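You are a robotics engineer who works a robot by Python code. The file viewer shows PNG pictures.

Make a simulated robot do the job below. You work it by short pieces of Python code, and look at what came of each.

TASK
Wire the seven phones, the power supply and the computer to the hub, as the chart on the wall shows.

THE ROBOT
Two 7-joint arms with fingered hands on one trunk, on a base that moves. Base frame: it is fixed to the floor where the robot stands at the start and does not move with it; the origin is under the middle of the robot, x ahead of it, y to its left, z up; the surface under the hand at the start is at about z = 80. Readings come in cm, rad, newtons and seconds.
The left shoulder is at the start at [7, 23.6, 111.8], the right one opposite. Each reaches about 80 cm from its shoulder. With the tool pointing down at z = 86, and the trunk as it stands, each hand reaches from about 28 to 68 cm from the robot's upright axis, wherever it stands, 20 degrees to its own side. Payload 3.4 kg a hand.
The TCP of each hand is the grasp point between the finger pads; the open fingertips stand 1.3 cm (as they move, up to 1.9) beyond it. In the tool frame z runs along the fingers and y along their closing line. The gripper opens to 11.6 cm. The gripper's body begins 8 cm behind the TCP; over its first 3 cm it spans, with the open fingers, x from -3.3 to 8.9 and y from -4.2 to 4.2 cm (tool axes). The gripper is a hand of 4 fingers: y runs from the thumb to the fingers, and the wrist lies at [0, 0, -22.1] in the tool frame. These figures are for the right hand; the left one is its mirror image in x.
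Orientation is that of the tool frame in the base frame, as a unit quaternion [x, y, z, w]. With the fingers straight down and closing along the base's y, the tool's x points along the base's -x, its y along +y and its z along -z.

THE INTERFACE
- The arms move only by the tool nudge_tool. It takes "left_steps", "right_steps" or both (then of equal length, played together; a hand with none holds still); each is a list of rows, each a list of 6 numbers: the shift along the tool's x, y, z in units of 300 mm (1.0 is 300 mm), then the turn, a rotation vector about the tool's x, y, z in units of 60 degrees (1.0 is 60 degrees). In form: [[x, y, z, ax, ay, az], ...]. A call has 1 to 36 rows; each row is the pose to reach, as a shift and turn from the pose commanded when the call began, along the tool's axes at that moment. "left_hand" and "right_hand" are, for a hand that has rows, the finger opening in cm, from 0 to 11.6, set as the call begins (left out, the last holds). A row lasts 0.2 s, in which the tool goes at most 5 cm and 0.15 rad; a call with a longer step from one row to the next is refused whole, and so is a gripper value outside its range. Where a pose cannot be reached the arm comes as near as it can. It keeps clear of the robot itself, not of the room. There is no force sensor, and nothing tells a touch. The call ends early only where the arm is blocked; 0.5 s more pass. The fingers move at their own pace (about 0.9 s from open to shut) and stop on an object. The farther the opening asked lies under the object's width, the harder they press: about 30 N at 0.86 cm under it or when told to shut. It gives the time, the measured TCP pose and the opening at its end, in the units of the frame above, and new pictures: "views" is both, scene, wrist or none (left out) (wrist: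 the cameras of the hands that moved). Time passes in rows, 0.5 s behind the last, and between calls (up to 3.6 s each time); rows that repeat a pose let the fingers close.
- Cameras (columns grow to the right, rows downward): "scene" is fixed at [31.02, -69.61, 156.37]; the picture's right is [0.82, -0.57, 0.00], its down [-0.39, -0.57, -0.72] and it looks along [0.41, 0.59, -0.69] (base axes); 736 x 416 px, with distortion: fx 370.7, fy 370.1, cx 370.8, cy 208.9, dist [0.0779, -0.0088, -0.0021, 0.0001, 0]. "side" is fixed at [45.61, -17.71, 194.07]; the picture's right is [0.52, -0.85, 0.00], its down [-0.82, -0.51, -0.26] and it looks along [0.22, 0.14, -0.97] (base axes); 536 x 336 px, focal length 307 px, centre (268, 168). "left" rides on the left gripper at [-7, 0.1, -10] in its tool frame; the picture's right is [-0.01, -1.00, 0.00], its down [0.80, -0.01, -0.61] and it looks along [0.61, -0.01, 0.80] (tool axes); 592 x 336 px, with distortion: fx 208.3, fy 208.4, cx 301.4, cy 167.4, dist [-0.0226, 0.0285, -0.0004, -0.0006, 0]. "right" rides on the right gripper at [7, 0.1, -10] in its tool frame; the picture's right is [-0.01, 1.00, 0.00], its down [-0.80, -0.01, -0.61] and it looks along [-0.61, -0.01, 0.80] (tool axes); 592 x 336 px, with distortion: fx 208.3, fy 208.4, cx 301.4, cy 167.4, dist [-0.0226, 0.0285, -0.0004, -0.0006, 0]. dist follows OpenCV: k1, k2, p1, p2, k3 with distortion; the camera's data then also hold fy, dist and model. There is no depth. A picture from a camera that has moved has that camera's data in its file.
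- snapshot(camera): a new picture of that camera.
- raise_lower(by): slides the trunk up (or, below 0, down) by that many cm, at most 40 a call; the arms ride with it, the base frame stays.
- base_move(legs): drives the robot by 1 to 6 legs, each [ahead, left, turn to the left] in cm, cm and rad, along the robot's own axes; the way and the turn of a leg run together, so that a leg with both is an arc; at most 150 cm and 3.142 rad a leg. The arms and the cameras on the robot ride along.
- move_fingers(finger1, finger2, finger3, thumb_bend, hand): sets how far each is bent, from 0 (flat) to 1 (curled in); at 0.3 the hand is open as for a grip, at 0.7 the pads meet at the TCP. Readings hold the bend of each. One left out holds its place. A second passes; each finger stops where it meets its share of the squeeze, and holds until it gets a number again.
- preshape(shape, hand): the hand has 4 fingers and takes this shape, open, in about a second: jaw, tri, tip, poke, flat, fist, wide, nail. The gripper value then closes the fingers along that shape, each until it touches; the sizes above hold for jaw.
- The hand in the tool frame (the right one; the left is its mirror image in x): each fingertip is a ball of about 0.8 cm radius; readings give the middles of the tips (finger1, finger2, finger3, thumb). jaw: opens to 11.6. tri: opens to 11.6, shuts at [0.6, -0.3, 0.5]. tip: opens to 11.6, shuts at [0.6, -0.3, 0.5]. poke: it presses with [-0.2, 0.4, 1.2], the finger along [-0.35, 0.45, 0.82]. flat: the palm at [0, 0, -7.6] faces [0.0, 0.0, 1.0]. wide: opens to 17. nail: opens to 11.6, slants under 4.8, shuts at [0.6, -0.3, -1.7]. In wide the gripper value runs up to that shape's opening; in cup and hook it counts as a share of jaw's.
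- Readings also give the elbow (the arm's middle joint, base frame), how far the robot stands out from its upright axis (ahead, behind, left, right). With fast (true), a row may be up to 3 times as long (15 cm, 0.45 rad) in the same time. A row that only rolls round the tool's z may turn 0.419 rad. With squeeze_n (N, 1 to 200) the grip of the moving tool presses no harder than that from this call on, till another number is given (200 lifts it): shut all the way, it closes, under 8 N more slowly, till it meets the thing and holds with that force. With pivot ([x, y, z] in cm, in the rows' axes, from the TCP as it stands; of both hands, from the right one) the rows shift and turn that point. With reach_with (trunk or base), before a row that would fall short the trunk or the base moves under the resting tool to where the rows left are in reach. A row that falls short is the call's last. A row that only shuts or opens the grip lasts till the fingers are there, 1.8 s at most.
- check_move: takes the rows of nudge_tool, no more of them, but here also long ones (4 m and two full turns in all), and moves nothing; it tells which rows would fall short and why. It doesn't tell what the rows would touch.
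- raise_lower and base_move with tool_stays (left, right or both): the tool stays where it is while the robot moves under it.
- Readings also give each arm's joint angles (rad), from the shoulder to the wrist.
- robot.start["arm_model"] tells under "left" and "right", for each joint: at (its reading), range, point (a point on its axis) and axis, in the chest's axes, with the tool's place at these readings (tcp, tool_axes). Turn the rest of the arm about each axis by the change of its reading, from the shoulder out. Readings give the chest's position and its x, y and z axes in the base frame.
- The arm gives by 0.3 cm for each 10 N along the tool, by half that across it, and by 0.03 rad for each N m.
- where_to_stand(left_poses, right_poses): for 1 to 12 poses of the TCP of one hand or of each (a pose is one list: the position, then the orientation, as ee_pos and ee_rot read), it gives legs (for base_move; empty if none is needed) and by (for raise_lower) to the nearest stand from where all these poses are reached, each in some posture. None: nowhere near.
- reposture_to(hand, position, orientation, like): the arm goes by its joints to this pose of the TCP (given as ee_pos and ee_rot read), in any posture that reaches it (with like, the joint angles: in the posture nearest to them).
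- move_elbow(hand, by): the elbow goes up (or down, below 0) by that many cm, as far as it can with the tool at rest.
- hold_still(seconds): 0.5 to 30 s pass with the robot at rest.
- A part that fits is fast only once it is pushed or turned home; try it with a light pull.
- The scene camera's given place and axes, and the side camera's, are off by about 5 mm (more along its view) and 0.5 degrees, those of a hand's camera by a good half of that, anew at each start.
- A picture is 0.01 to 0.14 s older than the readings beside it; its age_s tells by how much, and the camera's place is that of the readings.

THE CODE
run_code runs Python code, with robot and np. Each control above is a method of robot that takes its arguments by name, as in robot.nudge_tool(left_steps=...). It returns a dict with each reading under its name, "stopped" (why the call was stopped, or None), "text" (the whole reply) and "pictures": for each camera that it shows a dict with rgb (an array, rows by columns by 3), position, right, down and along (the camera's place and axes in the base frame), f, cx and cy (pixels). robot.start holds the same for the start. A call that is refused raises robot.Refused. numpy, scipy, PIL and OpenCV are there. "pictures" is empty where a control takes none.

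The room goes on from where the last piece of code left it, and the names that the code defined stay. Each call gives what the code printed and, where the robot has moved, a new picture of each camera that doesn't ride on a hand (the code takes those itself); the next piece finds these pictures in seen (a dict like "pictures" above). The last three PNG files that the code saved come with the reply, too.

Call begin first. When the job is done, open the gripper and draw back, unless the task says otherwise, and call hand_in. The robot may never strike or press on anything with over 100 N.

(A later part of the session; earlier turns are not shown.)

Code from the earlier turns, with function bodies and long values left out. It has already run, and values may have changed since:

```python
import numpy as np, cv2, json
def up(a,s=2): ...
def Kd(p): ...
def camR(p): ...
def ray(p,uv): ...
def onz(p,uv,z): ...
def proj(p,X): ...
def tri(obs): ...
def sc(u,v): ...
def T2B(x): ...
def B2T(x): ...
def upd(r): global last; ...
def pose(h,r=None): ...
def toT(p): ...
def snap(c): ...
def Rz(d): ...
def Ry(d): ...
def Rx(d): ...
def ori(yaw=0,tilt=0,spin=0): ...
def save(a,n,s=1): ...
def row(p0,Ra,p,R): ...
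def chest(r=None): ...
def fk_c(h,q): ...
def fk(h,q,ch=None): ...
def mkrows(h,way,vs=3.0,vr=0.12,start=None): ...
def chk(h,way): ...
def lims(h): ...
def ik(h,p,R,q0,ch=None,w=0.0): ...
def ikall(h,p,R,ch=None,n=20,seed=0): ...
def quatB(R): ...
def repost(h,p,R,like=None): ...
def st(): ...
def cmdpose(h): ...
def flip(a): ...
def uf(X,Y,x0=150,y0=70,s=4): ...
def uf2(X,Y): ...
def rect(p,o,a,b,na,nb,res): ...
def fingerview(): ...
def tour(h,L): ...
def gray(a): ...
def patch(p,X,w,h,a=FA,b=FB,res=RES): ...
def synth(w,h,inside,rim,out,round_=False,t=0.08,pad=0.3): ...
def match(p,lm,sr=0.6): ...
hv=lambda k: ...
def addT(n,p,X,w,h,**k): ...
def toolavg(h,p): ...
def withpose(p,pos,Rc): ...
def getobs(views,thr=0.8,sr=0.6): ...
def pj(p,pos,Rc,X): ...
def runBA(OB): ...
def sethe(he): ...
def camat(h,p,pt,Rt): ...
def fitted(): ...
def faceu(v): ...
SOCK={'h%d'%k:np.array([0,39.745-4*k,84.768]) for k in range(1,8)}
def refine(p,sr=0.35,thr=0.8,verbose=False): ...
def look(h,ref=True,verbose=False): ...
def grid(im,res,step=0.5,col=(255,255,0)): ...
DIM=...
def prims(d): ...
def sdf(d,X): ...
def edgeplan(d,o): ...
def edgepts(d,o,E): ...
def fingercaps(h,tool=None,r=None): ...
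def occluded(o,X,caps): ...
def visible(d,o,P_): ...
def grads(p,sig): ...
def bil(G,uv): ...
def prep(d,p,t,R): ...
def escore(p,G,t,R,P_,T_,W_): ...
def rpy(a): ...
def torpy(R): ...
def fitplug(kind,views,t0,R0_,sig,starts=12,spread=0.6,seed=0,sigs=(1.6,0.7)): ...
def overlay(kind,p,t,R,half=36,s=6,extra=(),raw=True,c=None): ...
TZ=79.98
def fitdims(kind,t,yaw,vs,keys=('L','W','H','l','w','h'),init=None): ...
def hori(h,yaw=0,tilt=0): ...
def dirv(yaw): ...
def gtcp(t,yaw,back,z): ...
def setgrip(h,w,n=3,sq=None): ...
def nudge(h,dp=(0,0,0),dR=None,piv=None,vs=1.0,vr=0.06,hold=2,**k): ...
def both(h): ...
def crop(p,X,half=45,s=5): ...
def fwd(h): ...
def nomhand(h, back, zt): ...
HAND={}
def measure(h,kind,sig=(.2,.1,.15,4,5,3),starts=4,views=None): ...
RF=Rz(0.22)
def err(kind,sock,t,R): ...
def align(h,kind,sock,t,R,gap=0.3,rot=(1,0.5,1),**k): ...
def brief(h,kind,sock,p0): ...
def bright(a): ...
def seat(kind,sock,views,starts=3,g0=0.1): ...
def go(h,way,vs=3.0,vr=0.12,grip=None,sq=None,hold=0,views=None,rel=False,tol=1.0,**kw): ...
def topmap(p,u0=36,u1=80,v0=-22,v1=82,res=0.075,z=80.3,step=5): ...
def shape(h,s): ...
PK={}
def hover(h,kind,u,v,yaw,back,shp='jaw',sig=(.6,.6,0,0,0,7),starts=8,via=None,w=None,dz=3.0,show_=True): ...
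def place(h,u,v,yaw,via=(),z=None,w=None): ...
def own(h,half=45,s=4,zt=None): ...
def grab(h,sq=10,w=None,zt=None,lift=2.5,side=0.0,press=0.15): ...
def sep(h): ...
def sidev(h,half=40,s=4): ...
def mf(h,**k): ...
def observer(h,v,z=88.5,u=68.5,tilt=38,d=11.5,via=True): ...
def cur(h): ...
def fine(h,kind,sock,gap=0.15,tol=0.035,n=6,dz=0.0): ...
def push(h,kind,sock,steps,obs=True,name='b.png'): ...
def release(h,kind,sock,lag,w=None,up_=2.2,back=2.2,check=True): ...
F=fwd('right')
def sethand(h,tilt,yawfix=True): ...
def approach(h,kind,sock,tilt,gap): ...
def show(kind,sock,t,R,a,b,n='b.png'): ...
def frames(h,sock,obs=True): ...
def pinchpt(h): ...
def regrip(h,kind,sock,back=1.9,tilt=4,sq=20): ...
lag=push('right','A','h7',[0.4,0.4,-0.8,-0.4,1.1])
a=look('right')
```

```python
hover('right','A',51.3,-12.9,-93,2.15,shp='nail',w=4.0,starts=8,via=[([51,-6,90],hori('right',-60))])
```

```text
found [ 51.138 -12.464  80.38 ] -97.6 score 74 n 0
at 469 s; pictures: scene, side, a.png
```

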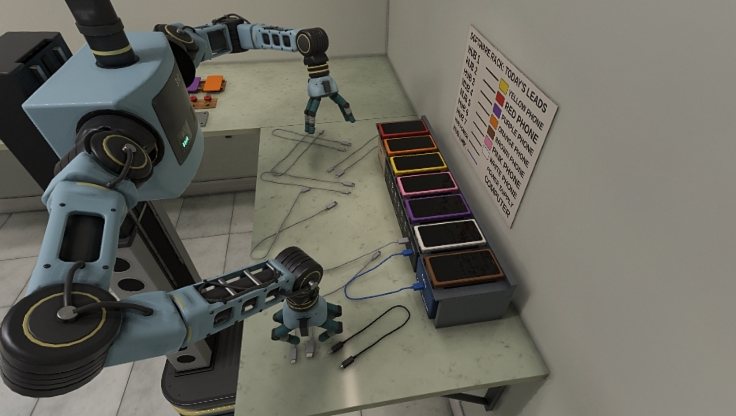

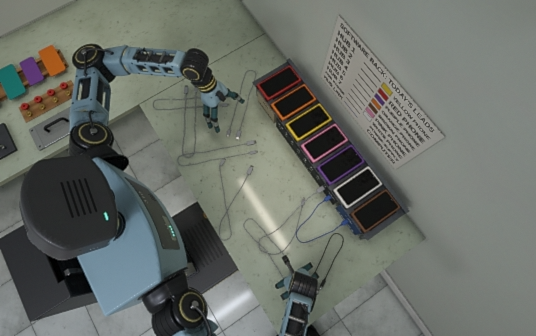

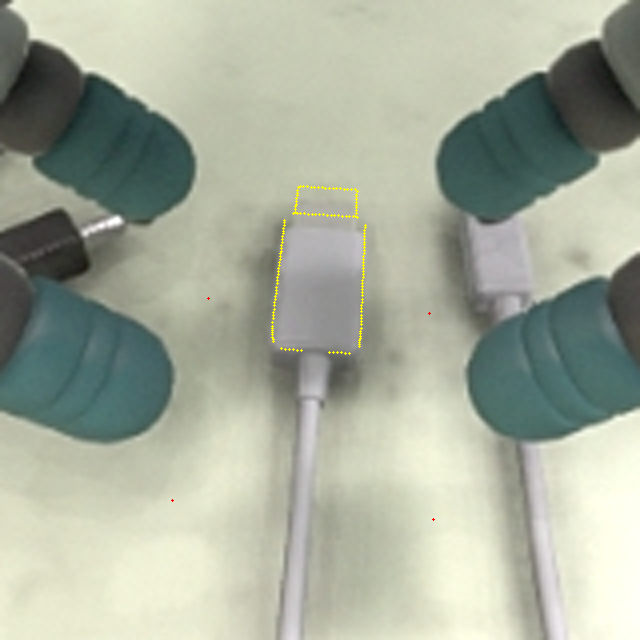

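```python
def grads(p,sig):
    key='G%.1f'%sig
    if key not in p:
        a=np.sqrt(p['rgb'].astype(np.float32)+4)*20;a=cv2.resize(a,None,fx=3,fy=3,interpolation=cv2.INTER_CUBIC)
        l=a.mean(2,keepdims=True);c=a-l
        a=cv2.GaussianBlur(l[...,0],(0,0),sig*3)[...,None]+cv2.GaussianBlur(c,(0,0),max(sig,0.9)*3)
        p[key]=np.dstack([cv2.Sobel(a,cv2.CV_32F,1,0)*3/8,cv2.Sobel(a,cv2.CV_32F,0,1)*3/8])
    return p[key]
def escore(p,G,t,R,P_,T_,W_):
    n=len(P_)
    if n==0: return 0.
    Xw=t+P_@R.T;uv=pj(p,p['position'],camR(p).T,np.vstack([Xw,Xw+0.05*T_@R.T]));tt=uv[n:]-uv[:n];ln=np.linalg.norm(tt,axis=1);tt/=ln[:,None]
    g=bil(G,uv[:n]);gn=g[:,:3]*tt[:,1:2]-g[:,3:]*tt[:,0:1];gt=g[:,:3]*tt[:,0:1]+g[:,3:]*tt[:,1:2]
    lum=gn.mean(1);ch=gn-lum[:,None];e=lum**2+25*(ch**2).mean(1)
    return float((W_*np.minimum(ln,1.2)*(np.log1p(e/16)-0.5*np.log1p((gt**2).mean(1)/16))).sum())*p.get('wt',1.0)
def refit(h,du=0,sig=(.4,.2,0,0,0,3),starts=8):
    k=PK[h];a=k['a'];t,R,s=fitplug(k['kind'],[a],k['t']+dirv(k['yaw'])*du,Rz(k['yaw']),sig,starts=starts,spread=0.8);k['t'],k['yaw']=t,torpy(R)[2];print(t,k['yaw'],s)
    save(overlay(k['kind'],a,t,R,half=45,s=5),'a.png')
refit('right')
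```

```text
[ 51.184 -12.105  80.38 ] -97.66385420234236 128.005365772372
at 469 s; pictures: a.png
```

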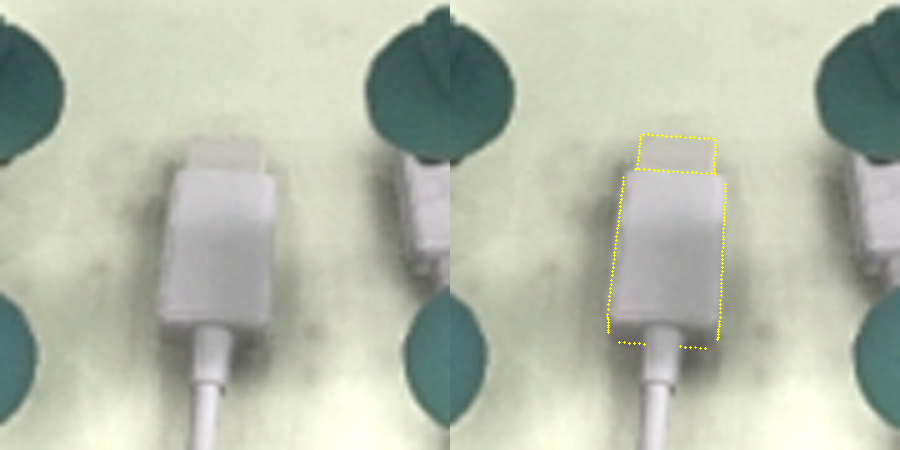

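```python
def carry(h,way,vs=1.3,vr=0.07):
    for p,y in way:
        go(h,(p,hori(h,y)),vs=vs,vr=vr)
        if sep(h)[0]<1.8: raise RuntimeError('slipped at %s %s'%(p,sep(h)))
    print('carried',sep(h))
def preA(h,sock,kind='A',tilt=5,obs=True):
    F=fwd(h);th=F.T@HAND[h][0];HAND[h]=(F@np.array([th[0]+0.08,0.03,th[2]+0.04]),F@rpy([0,-2,torpy(F.T@HAND[h][1])[2]]))
    if obs: observer(h,SOCK[sock][1],z=87.5,d=12.5)
    approach(h,kind,sock,tilt,1.0)
    t,R,a,b=measure(h,kind,sig=(.12,.06,.06,0.8,2,2),starts=3)
    approach(h,kind,sock,tilt,0.3)
    t,R,a,b=measure(h,kind,sig=(.08,.06,.05,0.8,1.5,2),starts=3);print(err(kind,sock,t,R))
    show(kind,sock,t,R,a,b)
grab('right',sq=10,lift=3.0,w=2.3)
carry('right',[([55,-6,85.5],-75),([61,-3,86.5],-50),([65,6,86.5],-15),([67,15.75,85.5],0),([68.5,15.75,83.7],0)])
preA('right','h6')
```

```text
down [-0.059 -0.147  0.057]
sep (2.79, 1.22) (2.68, 1.22)
carried (2.68, 1.22)
plug [75.834 15.891 84.74 ] rpy [ 0.097 -9.903 -0.304] inhand [4.003 0.059 1.234] [ 0.056 -4.885 -0.201] score 145 n 6 6
plug [76.759 15.726 84.776] rpy [  0.027 -11.802   0.243] inhand [4.216 0.022 1.312] [-0.076 -6.905 -0.198] score 170 n 4 7
[-0.083 -0.015  0.176]
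at 494 s; pictures: scene, side, a.png, b.png
```

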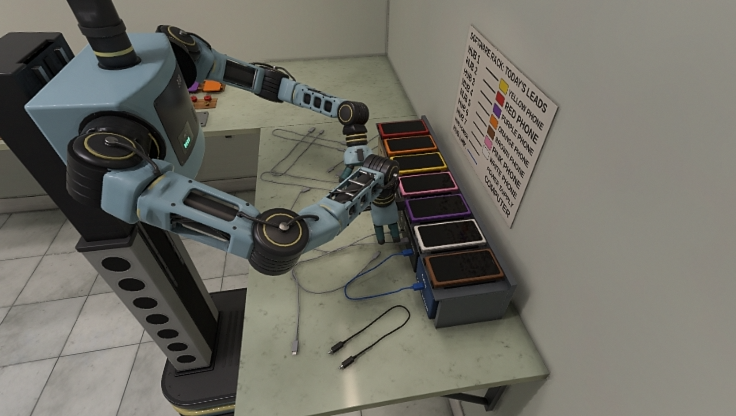

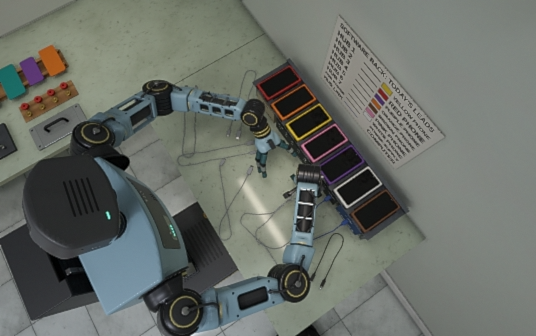

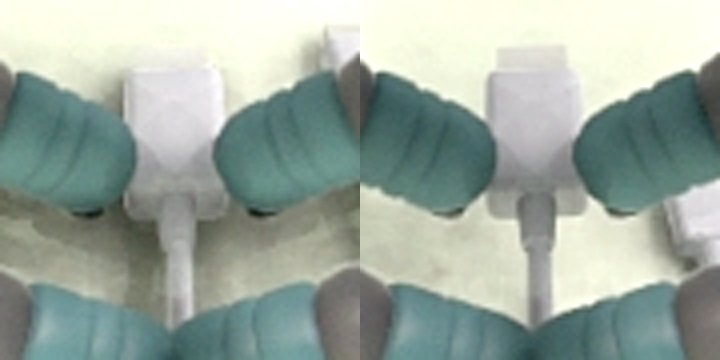

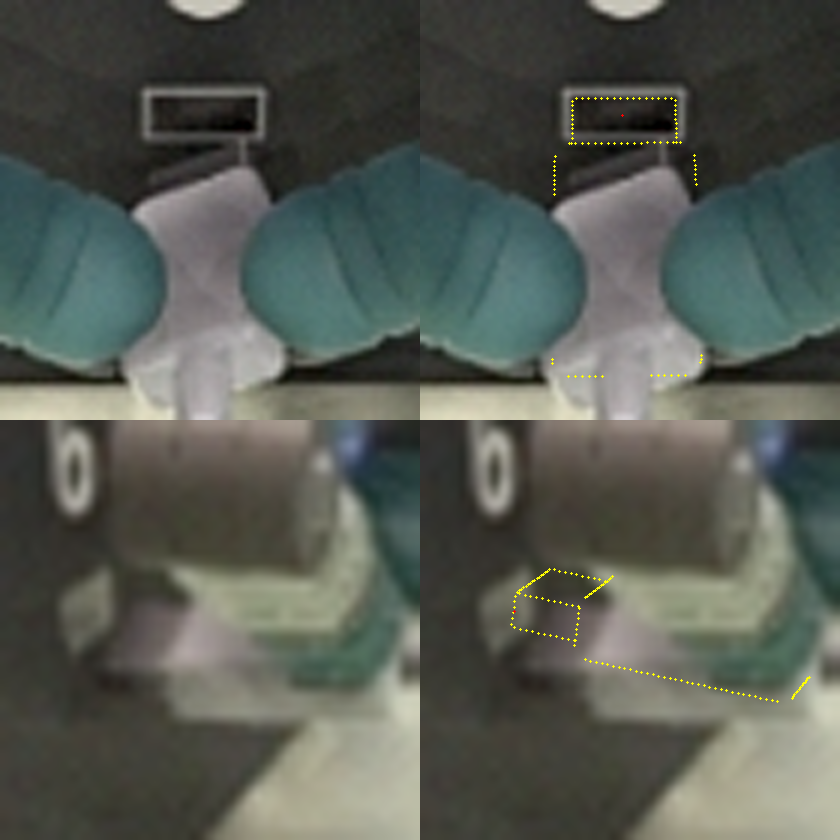

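```python
print(sep('right'))
go('right',[([69,17.5,82.5],hori('right',5)),([67.5,19,79.6],hori('right',12))],vs=1.5,hold=2);print(sep('right'))
setgrip('right',3.0,5)
nudge('right',[0,0,3],vs=1.0,grip=4.2)
a=look('right');save(flip(a['rgb']),'a.png',1.8)
```

```text
(2.27, 1.22)
(2.27, 1.22)
at 499 s; pictures: scene, side, a.png
```

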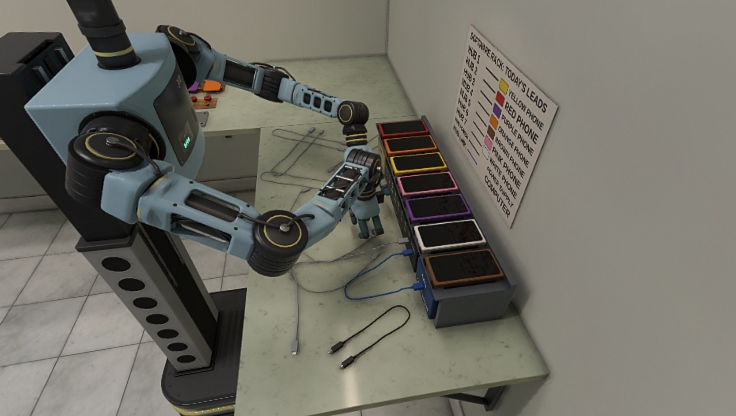

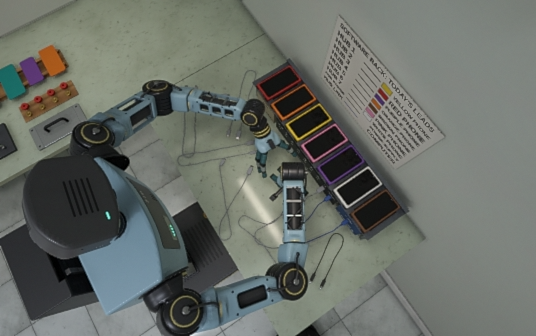

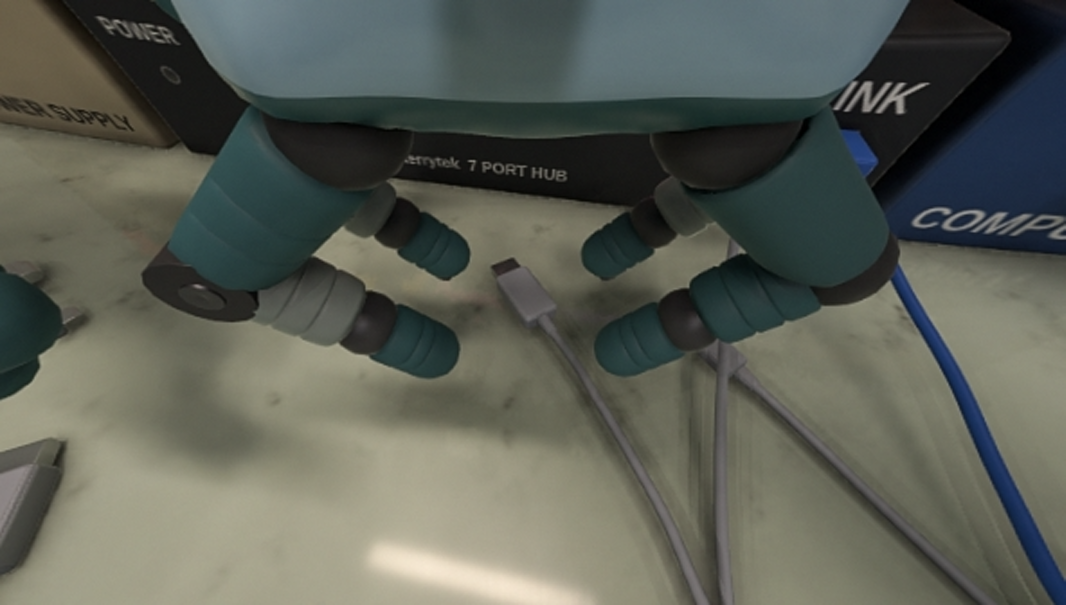

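```python
go('left',([66,42,92],hori('left',-85,30)))
hover('right','A',71.2,20.3,36,2.1,shp='nail',w=4.0,starts=8)
```

```text
found [71.431 20.442 80.38 ] 41.5 score 261 n 3
at 502 s; pictures: scene, side, a.png
```

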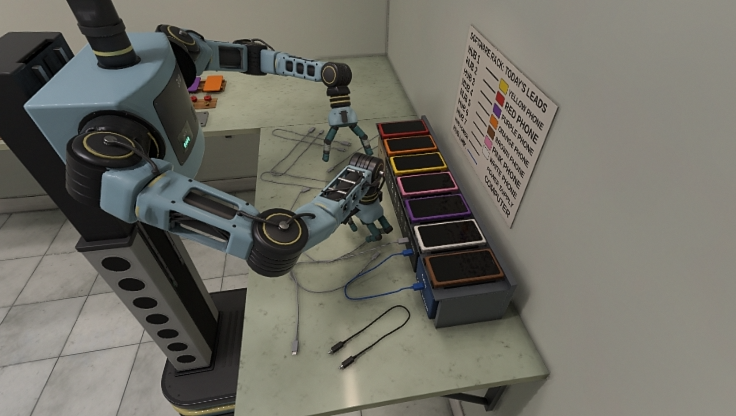

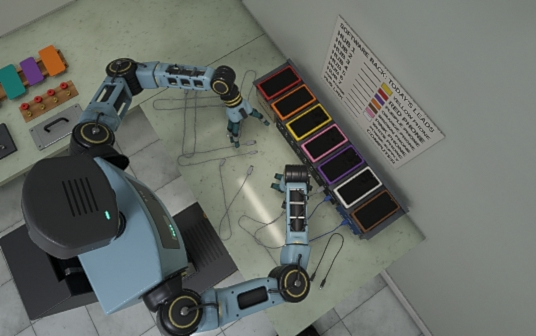

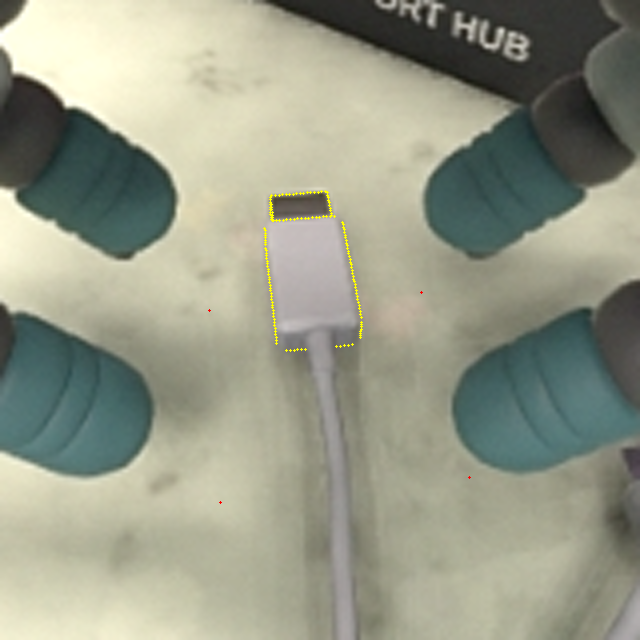

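```python
def grab(h,sq=10,w=None,zt=None,lift=2.5,side=0.0,press=0.35):
    k=PK[h];a=k['a'];kind=k['kind'];zt=zt or (81.42 if k['shp']=='jaw' else 79.19)
    tp=gtcp(k['t'],k['yaw'],k['back'],zt+0.8)+dirv(k['yaw']+90)*side
    nudge(h,tp-a['tool'][0],hori(h,k['yaw'])@a['tool'][1].T,grip=w or DIM[kind]['W']+0.8)
    a=look(h);a['caps']=fingercaps(h,a['tool'])
    t,R,s=fitplug(kind,[a],k['t'],Rz(k['yaw']),(.12,.12,0,0,0,2),starts=2);yaw=torpy(R)[2]
    tp=gtcp(t,yaw,k['back'],zt-press)+dirv(yaw+90)*side
    nudge(h,tp-a['tool'][0],hori(h,yaw)@a['tool'][1].T,vs=0.4)
    a0=look(h);print('down',a0['tool'][0]-tp-[0,0,press])
    i0=own(h,40)
    setgrip(h,0.0,8,sq=sq);s0=sep(h)
    i1=own(h,40)
    nudge(h,[0,0,lift+press],vs=0.6)
    print('sep',s0,sep(h))
    pt,Rt=a0['tool'];HAND[h]=(Rt.T@(t-pt),Rt.T@R);F=fwd(h);th=F.T@HAND[h][0]
    HAND[h]=(F@np.array([th[0],0,TZ+DIM[kind]['H']/2-zt]),HAND[h][1])
    PK[h]['ims']=[i0,i1,own(h,40)];save(np.hstack(PK[h]['ims']),'a.png')
grab('right',sq=10,lift=3.0)
carry('right',[([68,17.5,84.5],20),([68.5,15.75,83.7],0)])
save(np.hstack(PK['right']['ims']+[own('right',40)]),'a.png')
```

```text
down [ 0.07  -0.006 -0.059]
sep (2.72, 1.24) (2.72, 1.27)
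carried (2.72, 1.27)
at 513 s; pictures: scene, side, a.png
```

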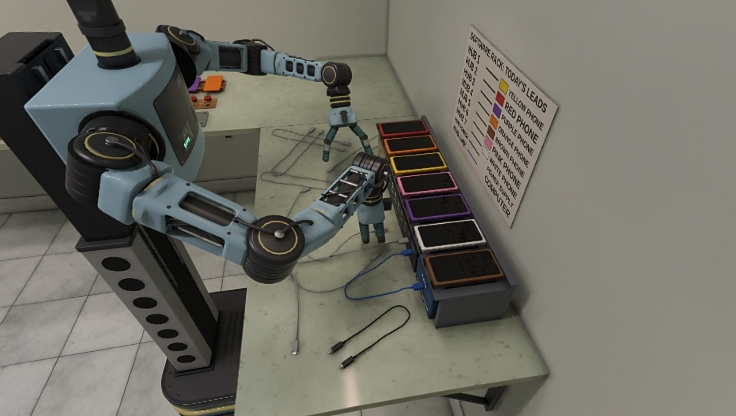

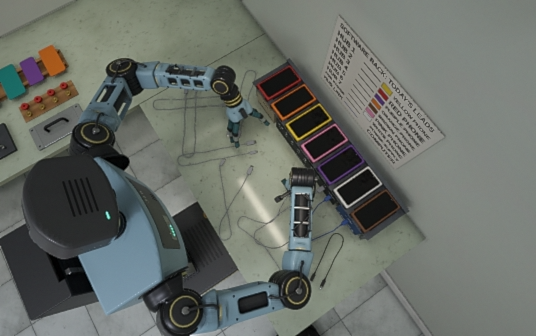

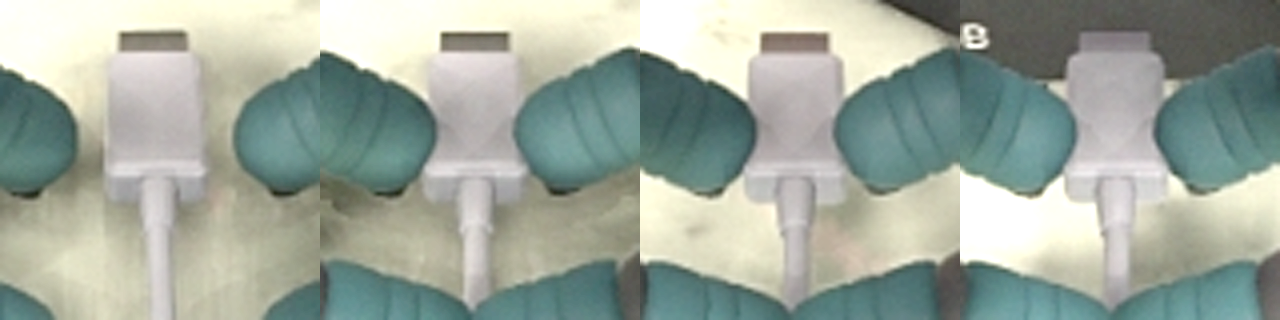

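```python
preA('right','h6');print(sep('right'))
```

```text
plug [75.869 15.755 84.719] rpy [-0.151 -8.216  0.057] inhand [ 4.043 -0.014  1.269] [-0.202 -3.342 -0.133] score 223 n 4 7
plug [76.493 15.748 84.6  ] rpy [-0.089 -4.966 -0.388] inhand [ 4.007 -0.023  1.2  ] [-0.246 -0.13  -0.568] score 204 n 3 6
[-0.349 -0.002 -0.097]
(2.72, 1.27)
at 517 s; pictures: scene, side, b.png
```

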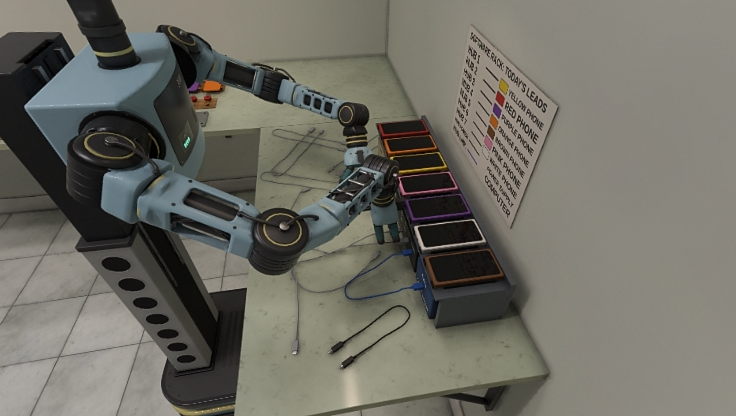

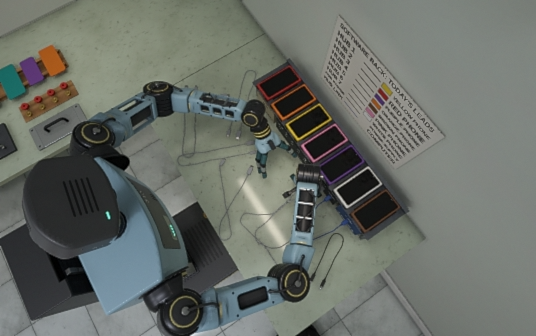

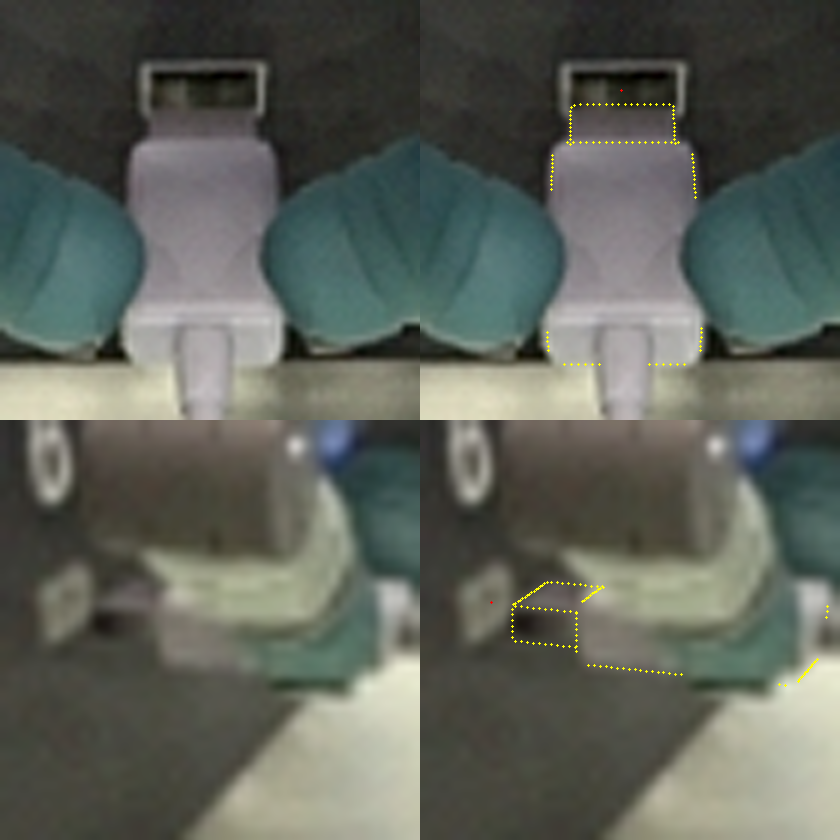

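```python
def insertA(h,sock,kind='A',lift=0.3):
    fine(h,kind,sock,gap=0.12)
    ims=[frames(h,sock)]
    nudge(h,[0.55,0,0.02],vs=0.15,tol=2);ims.append(frames(h,sock))
    nudge(h,[0.2,0,lift],Ry(-3),pinchpt(h),vs=0.1,vr=0.012,tol=2);ims.append(frames(h,sock))
    nudge(h,[0.4,0,0],vs=0.15,tol=2);ims.append(frames(h,sock))
    nudge(h,[0.3,0,0],vs=0.15,tol=2);ims.append(frames(h,sock))
    save(np.hstack(ims),'a.png',0.8)
th=F.T@HAND['right'][0];HAND['right']=(F@np.array([th[0],th[1],1.22]),F@rpy([0,-0.7,-0.4]))
insertA('right','h6')
```

```text
fine [-0.351  0.    -0.069] 3
fine [-0.039 -0.037 -0.03 ] 5
fine [-0.135  0.019  0.011] 3
gap(no slip) 1.08 tip [0.018 0.011] (2.72, 1.27) 3
gap(no slip) 0.63 tip [-0.009  0.023] (2.72, 1.27) 6
gap(no slip) 0.45 tip [-0.008  0.407] (2.72, 1.27) 7
gap(no slip) 0.26 tip [-0.002  0.48 ] (2.72, 1.27) 6
gap(no slip) -0.14 tip [-0.017  0.457] (2.65, 1.27) 5
at 523 s; pictures: scene, side, a.png
```

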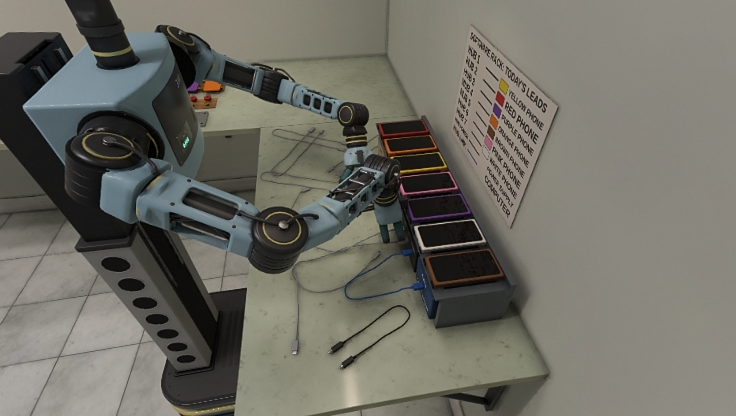

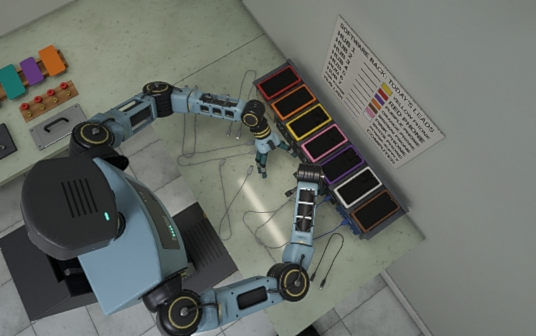

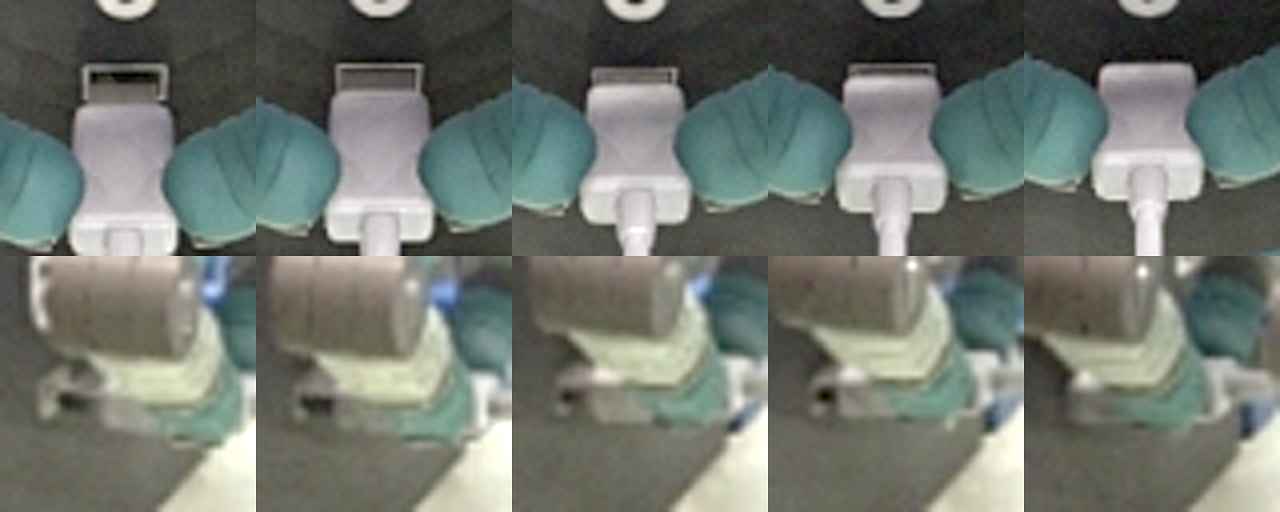

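```python
nudge('right',[0.25,0,0],vs=0.15,tol=2)
release('right','A','h6',0.5,w=2.3)
go('left',[([66,36,94],hori('left',-80,30)),([62,52,98],hori('left',-70,20))])
shape('right','jaw')
go('right',[([66,14,92],hori('right',0)),([52,11,97],hori('right',0,-12))],grip=11.6,hold=2)
a=look('right')
save(topmap(a,38,78,-18,46,0.05),'a.png')
```

```text
h6 gap -0.01 [-0.003  0.061] [-0.611  0.639  0.301] 360
at 535 s; pictures: scene, side, b.png, a.png
```

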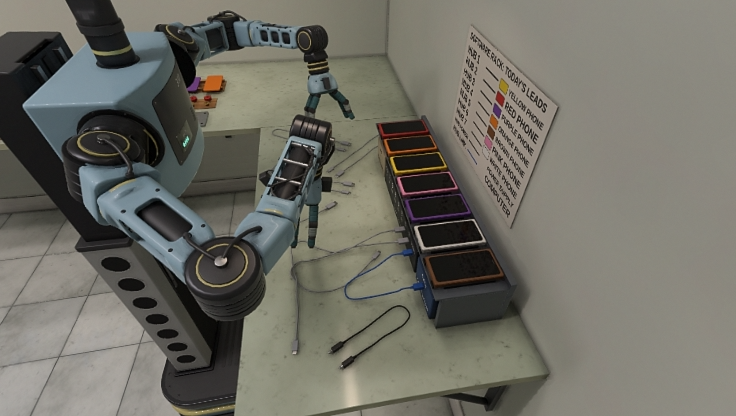

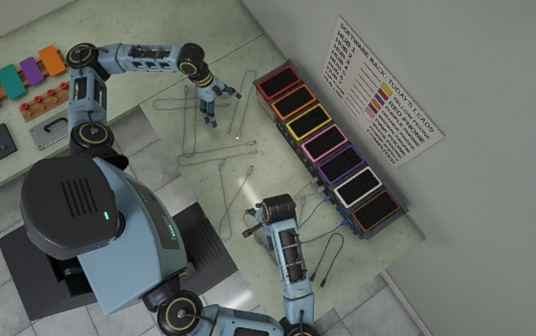

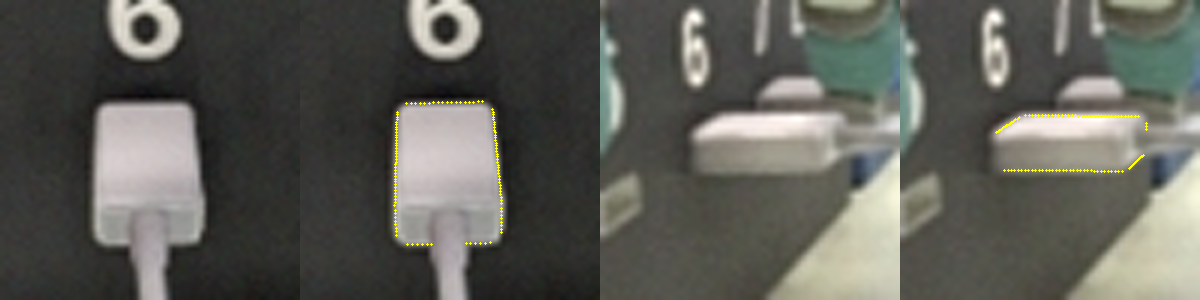

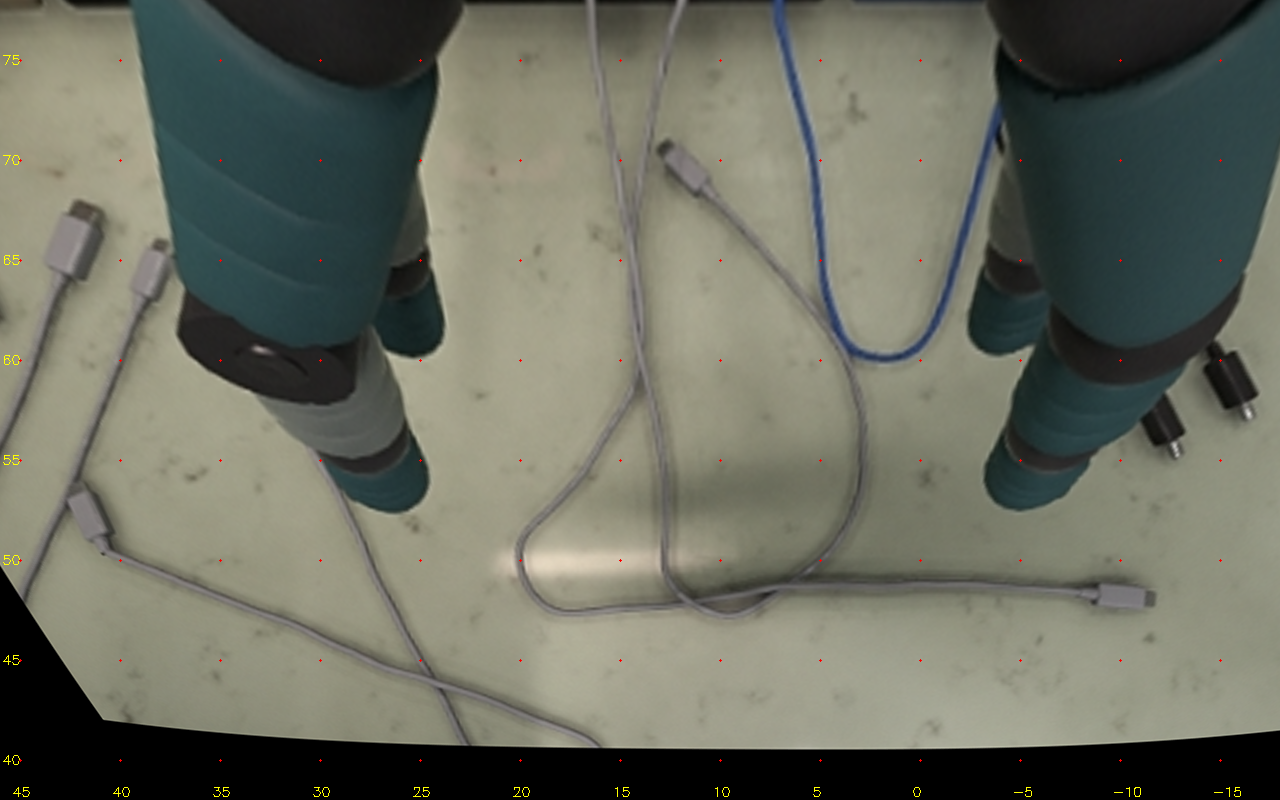

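```python
h='right';shape(h,'jaw')
tp=np.array([55.6,3.05,81.42])
go(h,[(tp+[0,0,6],hori(h,-3)),(tp+[0,0,1.2],hori(h,-3))],grip=1.8,hold=3)
a=look(h);nudge(h,tp-a['tool'][0]+[0,0,-0.1],vs=0.4)
ims=[own(h,70,3)]
setgrip(h,0,8,sq=10);ims.append(own(h,70,3));print(sep(h))
nudge(h,[0,0,1.1],vs=0.4);ims.append(own(h,70,3));print(sep(h))
nudge(h,[-2.5,1.2,0],vs=0.6);ims.append(own(h,70,3));print(sep(h))
save(np.hstack(ims),'a.png',0.9)
```

```text
(0.96, 0.97)
(1.25, 1.05)
(1.25, 1.05)
at 546 s; pictures: scene, side, a.png
```

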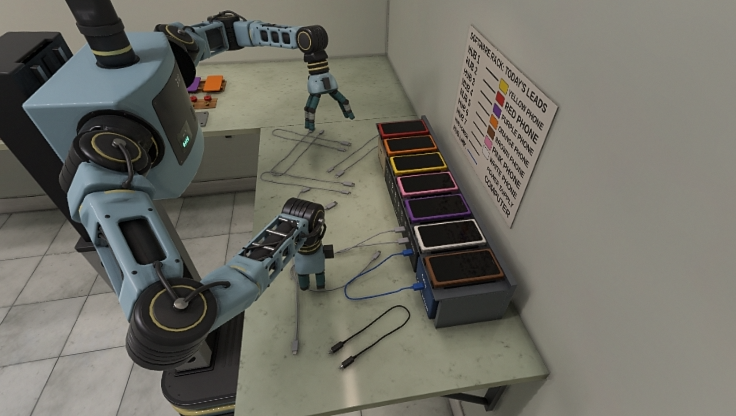

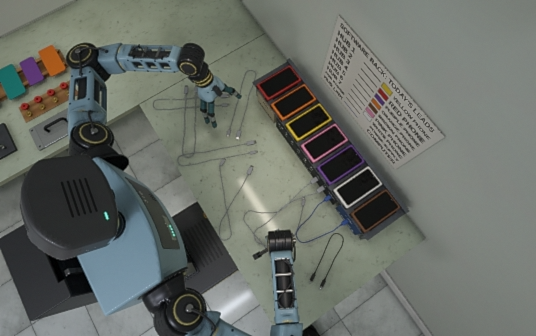

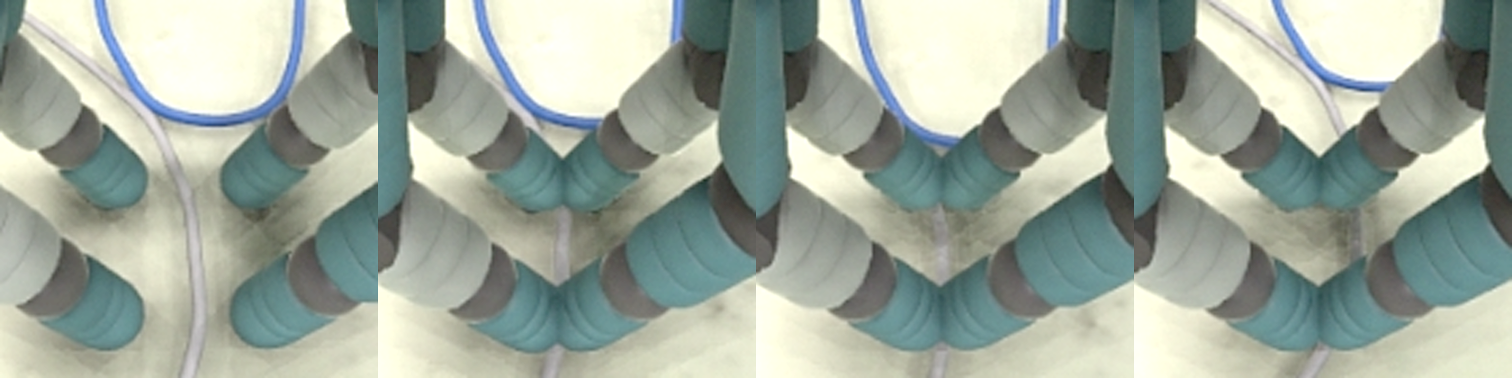

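```python
nudge(h,[0,0,2],vs=1.0);shape(h,'nail')
tp=np.array([55.6,3.1,79.19])
go(h,[(tp+[0,0,3],hori(h,-3)),(tp+[0,0,1.0],hori(h,-3))],grip=1.6,hold=5)
a=look(h);nudge(h,tp-a['tool'][0]+[0,0,-0.3],vs=0.4)
ims=[own(h,70,3)]
setgrip(h,0,8,sq=10);ims.append(own(h,70,3));print(sep(h))
nudge(h,[0,0,1.2],vs=0.4);ims.append(own(h,70,3));print(sep(h))
nudge(h,[-2.5,1.2,0],vs=0.6);ims.append(own(h,70,3));print(sep(h))
save(np.hstack(ims),'a.png',0.9)
```

```text
(1.29, 1.24)
(1.23, 1.25)
(1.23, 1.25)
at 558 s; pictures: scene, side, a.png
```

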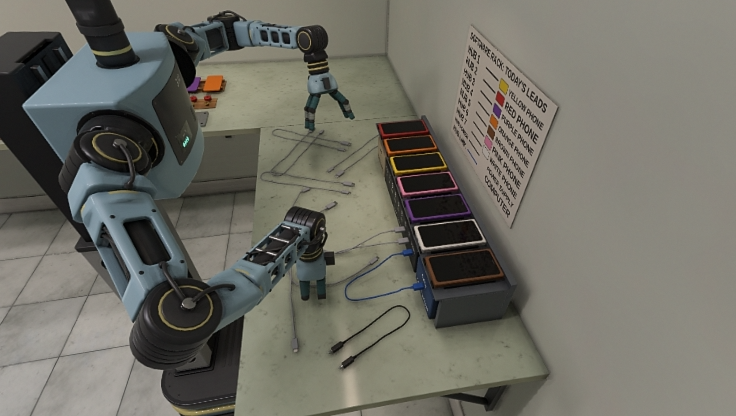

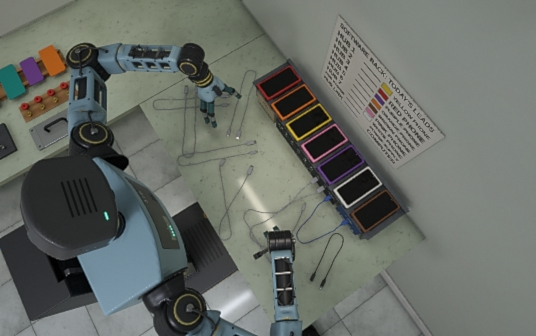

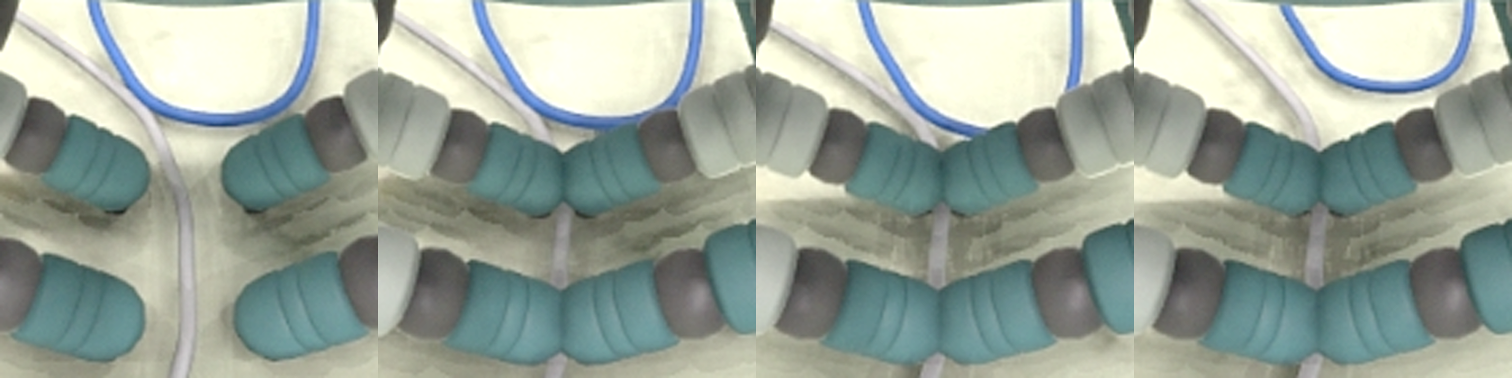

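```python
go(h,[([49,4.5,81.2],hori(h,5)),([43.5,4.0,80.6],hori(h,12))],vs=0.8,hold=2)
setgrip(h,3,4);nudge(h,[0,0,4],vs=1.2)
go(h,([51,6,86],hori(h,10)),grip=6,hold=2)
a=look('right')
save(topmap(a,42,72,-8,22,0.04,step=2),'a.png')
```

```text
Traceback (most recent call last):
  File "code71", line 3, in <module>
    setgrip(h,3,4);nudge(h,[0,0,4],vs=1.2)
                   ~~~~~^^^^^^^^^^^^^^^^^^
  File "code23", line 9, in nudge
    return go(h,(p2,R2),vs=vs,vr=vr,hold=hold,rel=True,**k)
  File "code33", line 15, in go
    raise RuntimeError('%s off by %.2f cm %.3f rad; %s'%(h,e,er,[l for l in r['text'].split('\n') if 'short' in l or 'block' in l or h+'_joint' in l]))
RuntimeError: right off by 1.39 cm 0.004 rad; ['right_joint angles: [0.812, 1.344, -1.484, 2.51, 0.932, -1.335, -0.548]', 'right hand out of reach, approached as far as the arm can: row 3 (row 3: joint 4 at its end (1 is at the shoulder); short by 0.6 cm and 0.0 rad)']
at 564 s; pictures: scene, side
```

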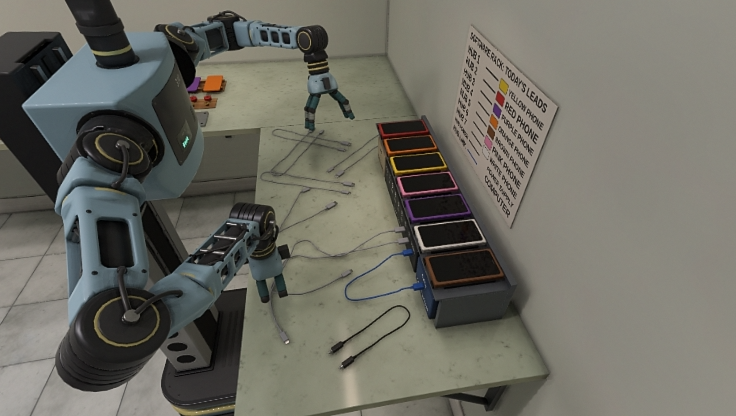

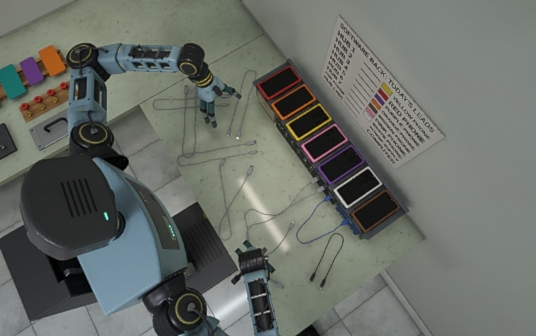

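```python
go(h,([53,6,86],hori(h,10)),grip=7,hold=2)
a=look('right')
save(topmap(a,42,72,-10,22,0.04,step=2),'a.png')
```

```text
at 566 s; pictures: scene, side, a.png
```

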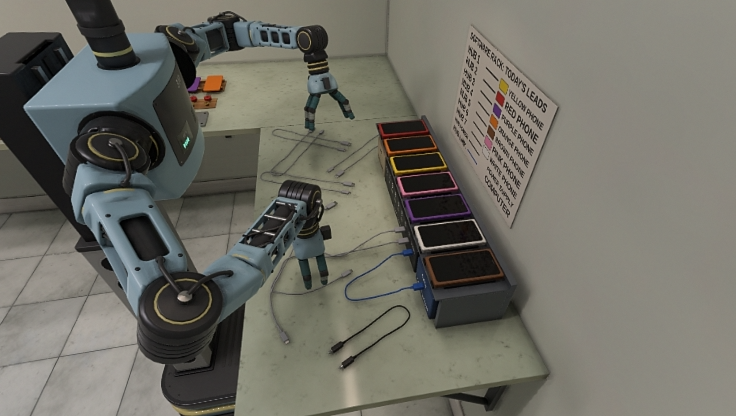

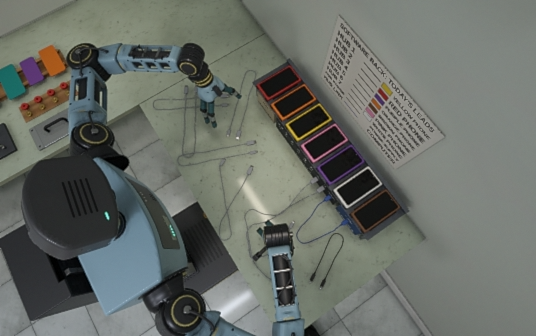

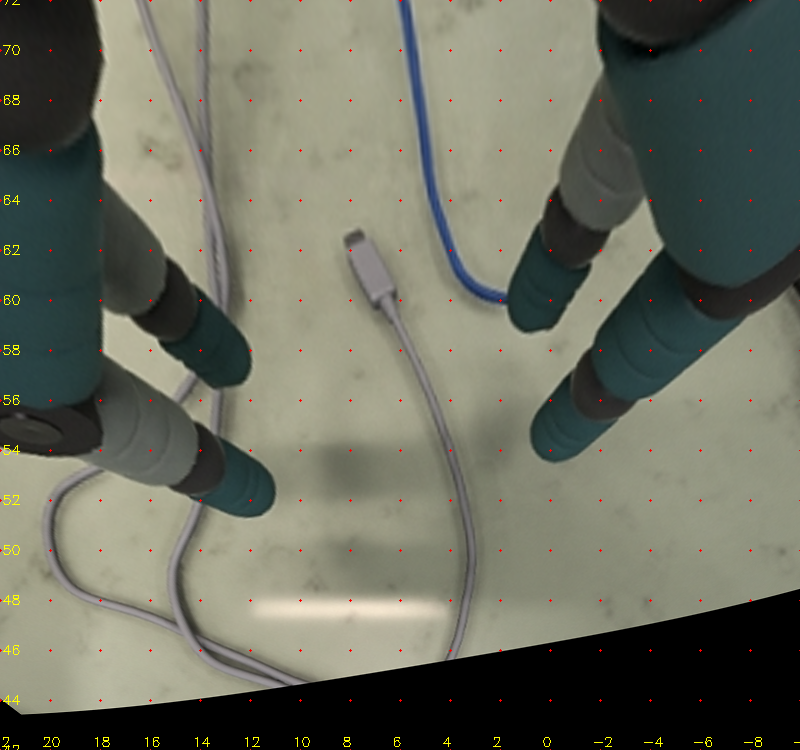

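```python
hover('right','C',62.2,7.7,27,1.5,shp='nail',w=3.6,starts=8,sig=(.4,.4,0,0,0,6))
```

```text
found [62.068  7.675 80.295] 27.5 score 152 n 2
at 567 s; pictures: scene, side, a.png
```

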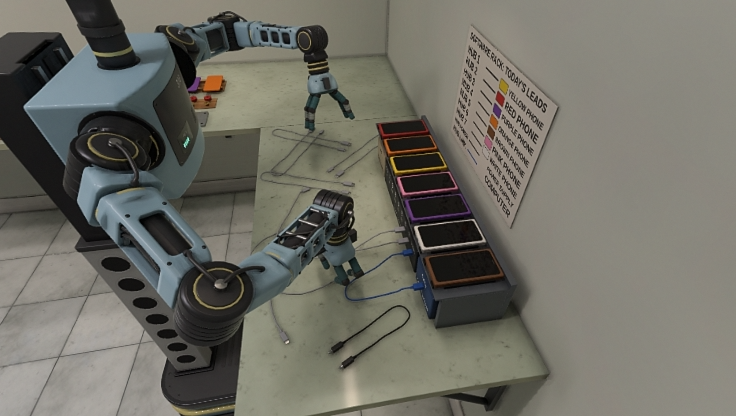

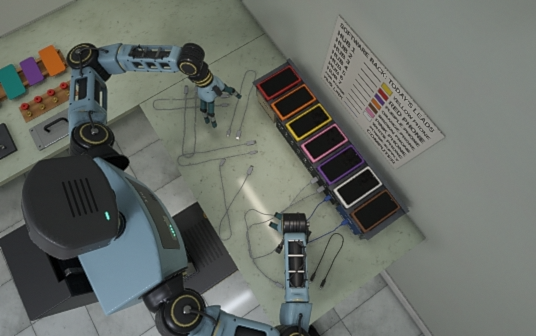

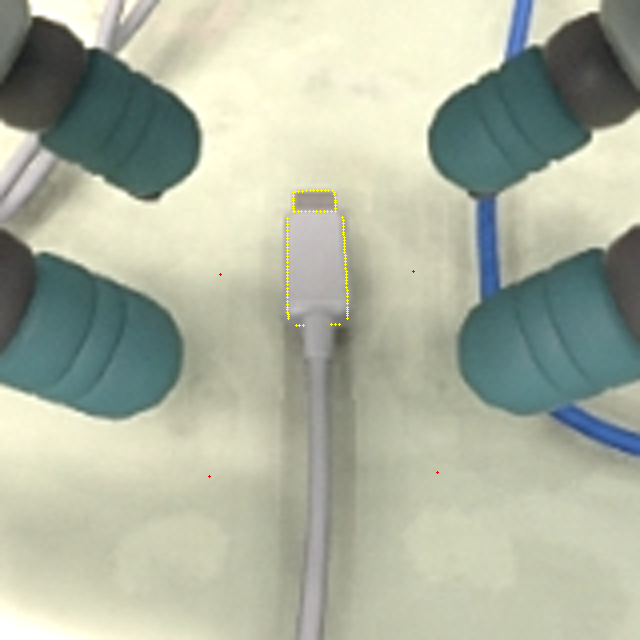

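```python
def carry2(h,way,vs=1.0,vr=0.06,minsep=1.9):
    ims=PK[h]['ims']
    for p,y in way:
        go(h,(p,hori(h,y)),vs=vs,vr=vr);ims.append(own(h,40));print(p,sep(h))
        if sep(h)[0]<minsep: print('SLIP');break
    ims=ims[-8:];ims=ims+[ims[0]*0]*(-len(ims)%4)
    save(np.vstack([np.hstack(ims[i:i+4]) for i in range(0,len(ims),4)]),'a.png',0.9)
    return sep(h)[0]>=minsep
grab('right',sq=8,lift=1.5,w=1.9)
carry2('right',[([59.5,6,84],22),([60.5,5.5,88],12),([62.5,5,91.6],3),([68.5,4.94,91.6],0)])
```

```text
down [-0.058 -0.051 -0.108]
sep (2.25, 1.24) (2.24, 1.26)
[59.5, 6, 84] (2.24, 1.26)
[60.5, 5.5, 88] (2.24, 1.26)
[62.5, 5, 91.6] (1.43, 1.26)
SLIP
at 579 s; pictures: scene, side, a.png
```

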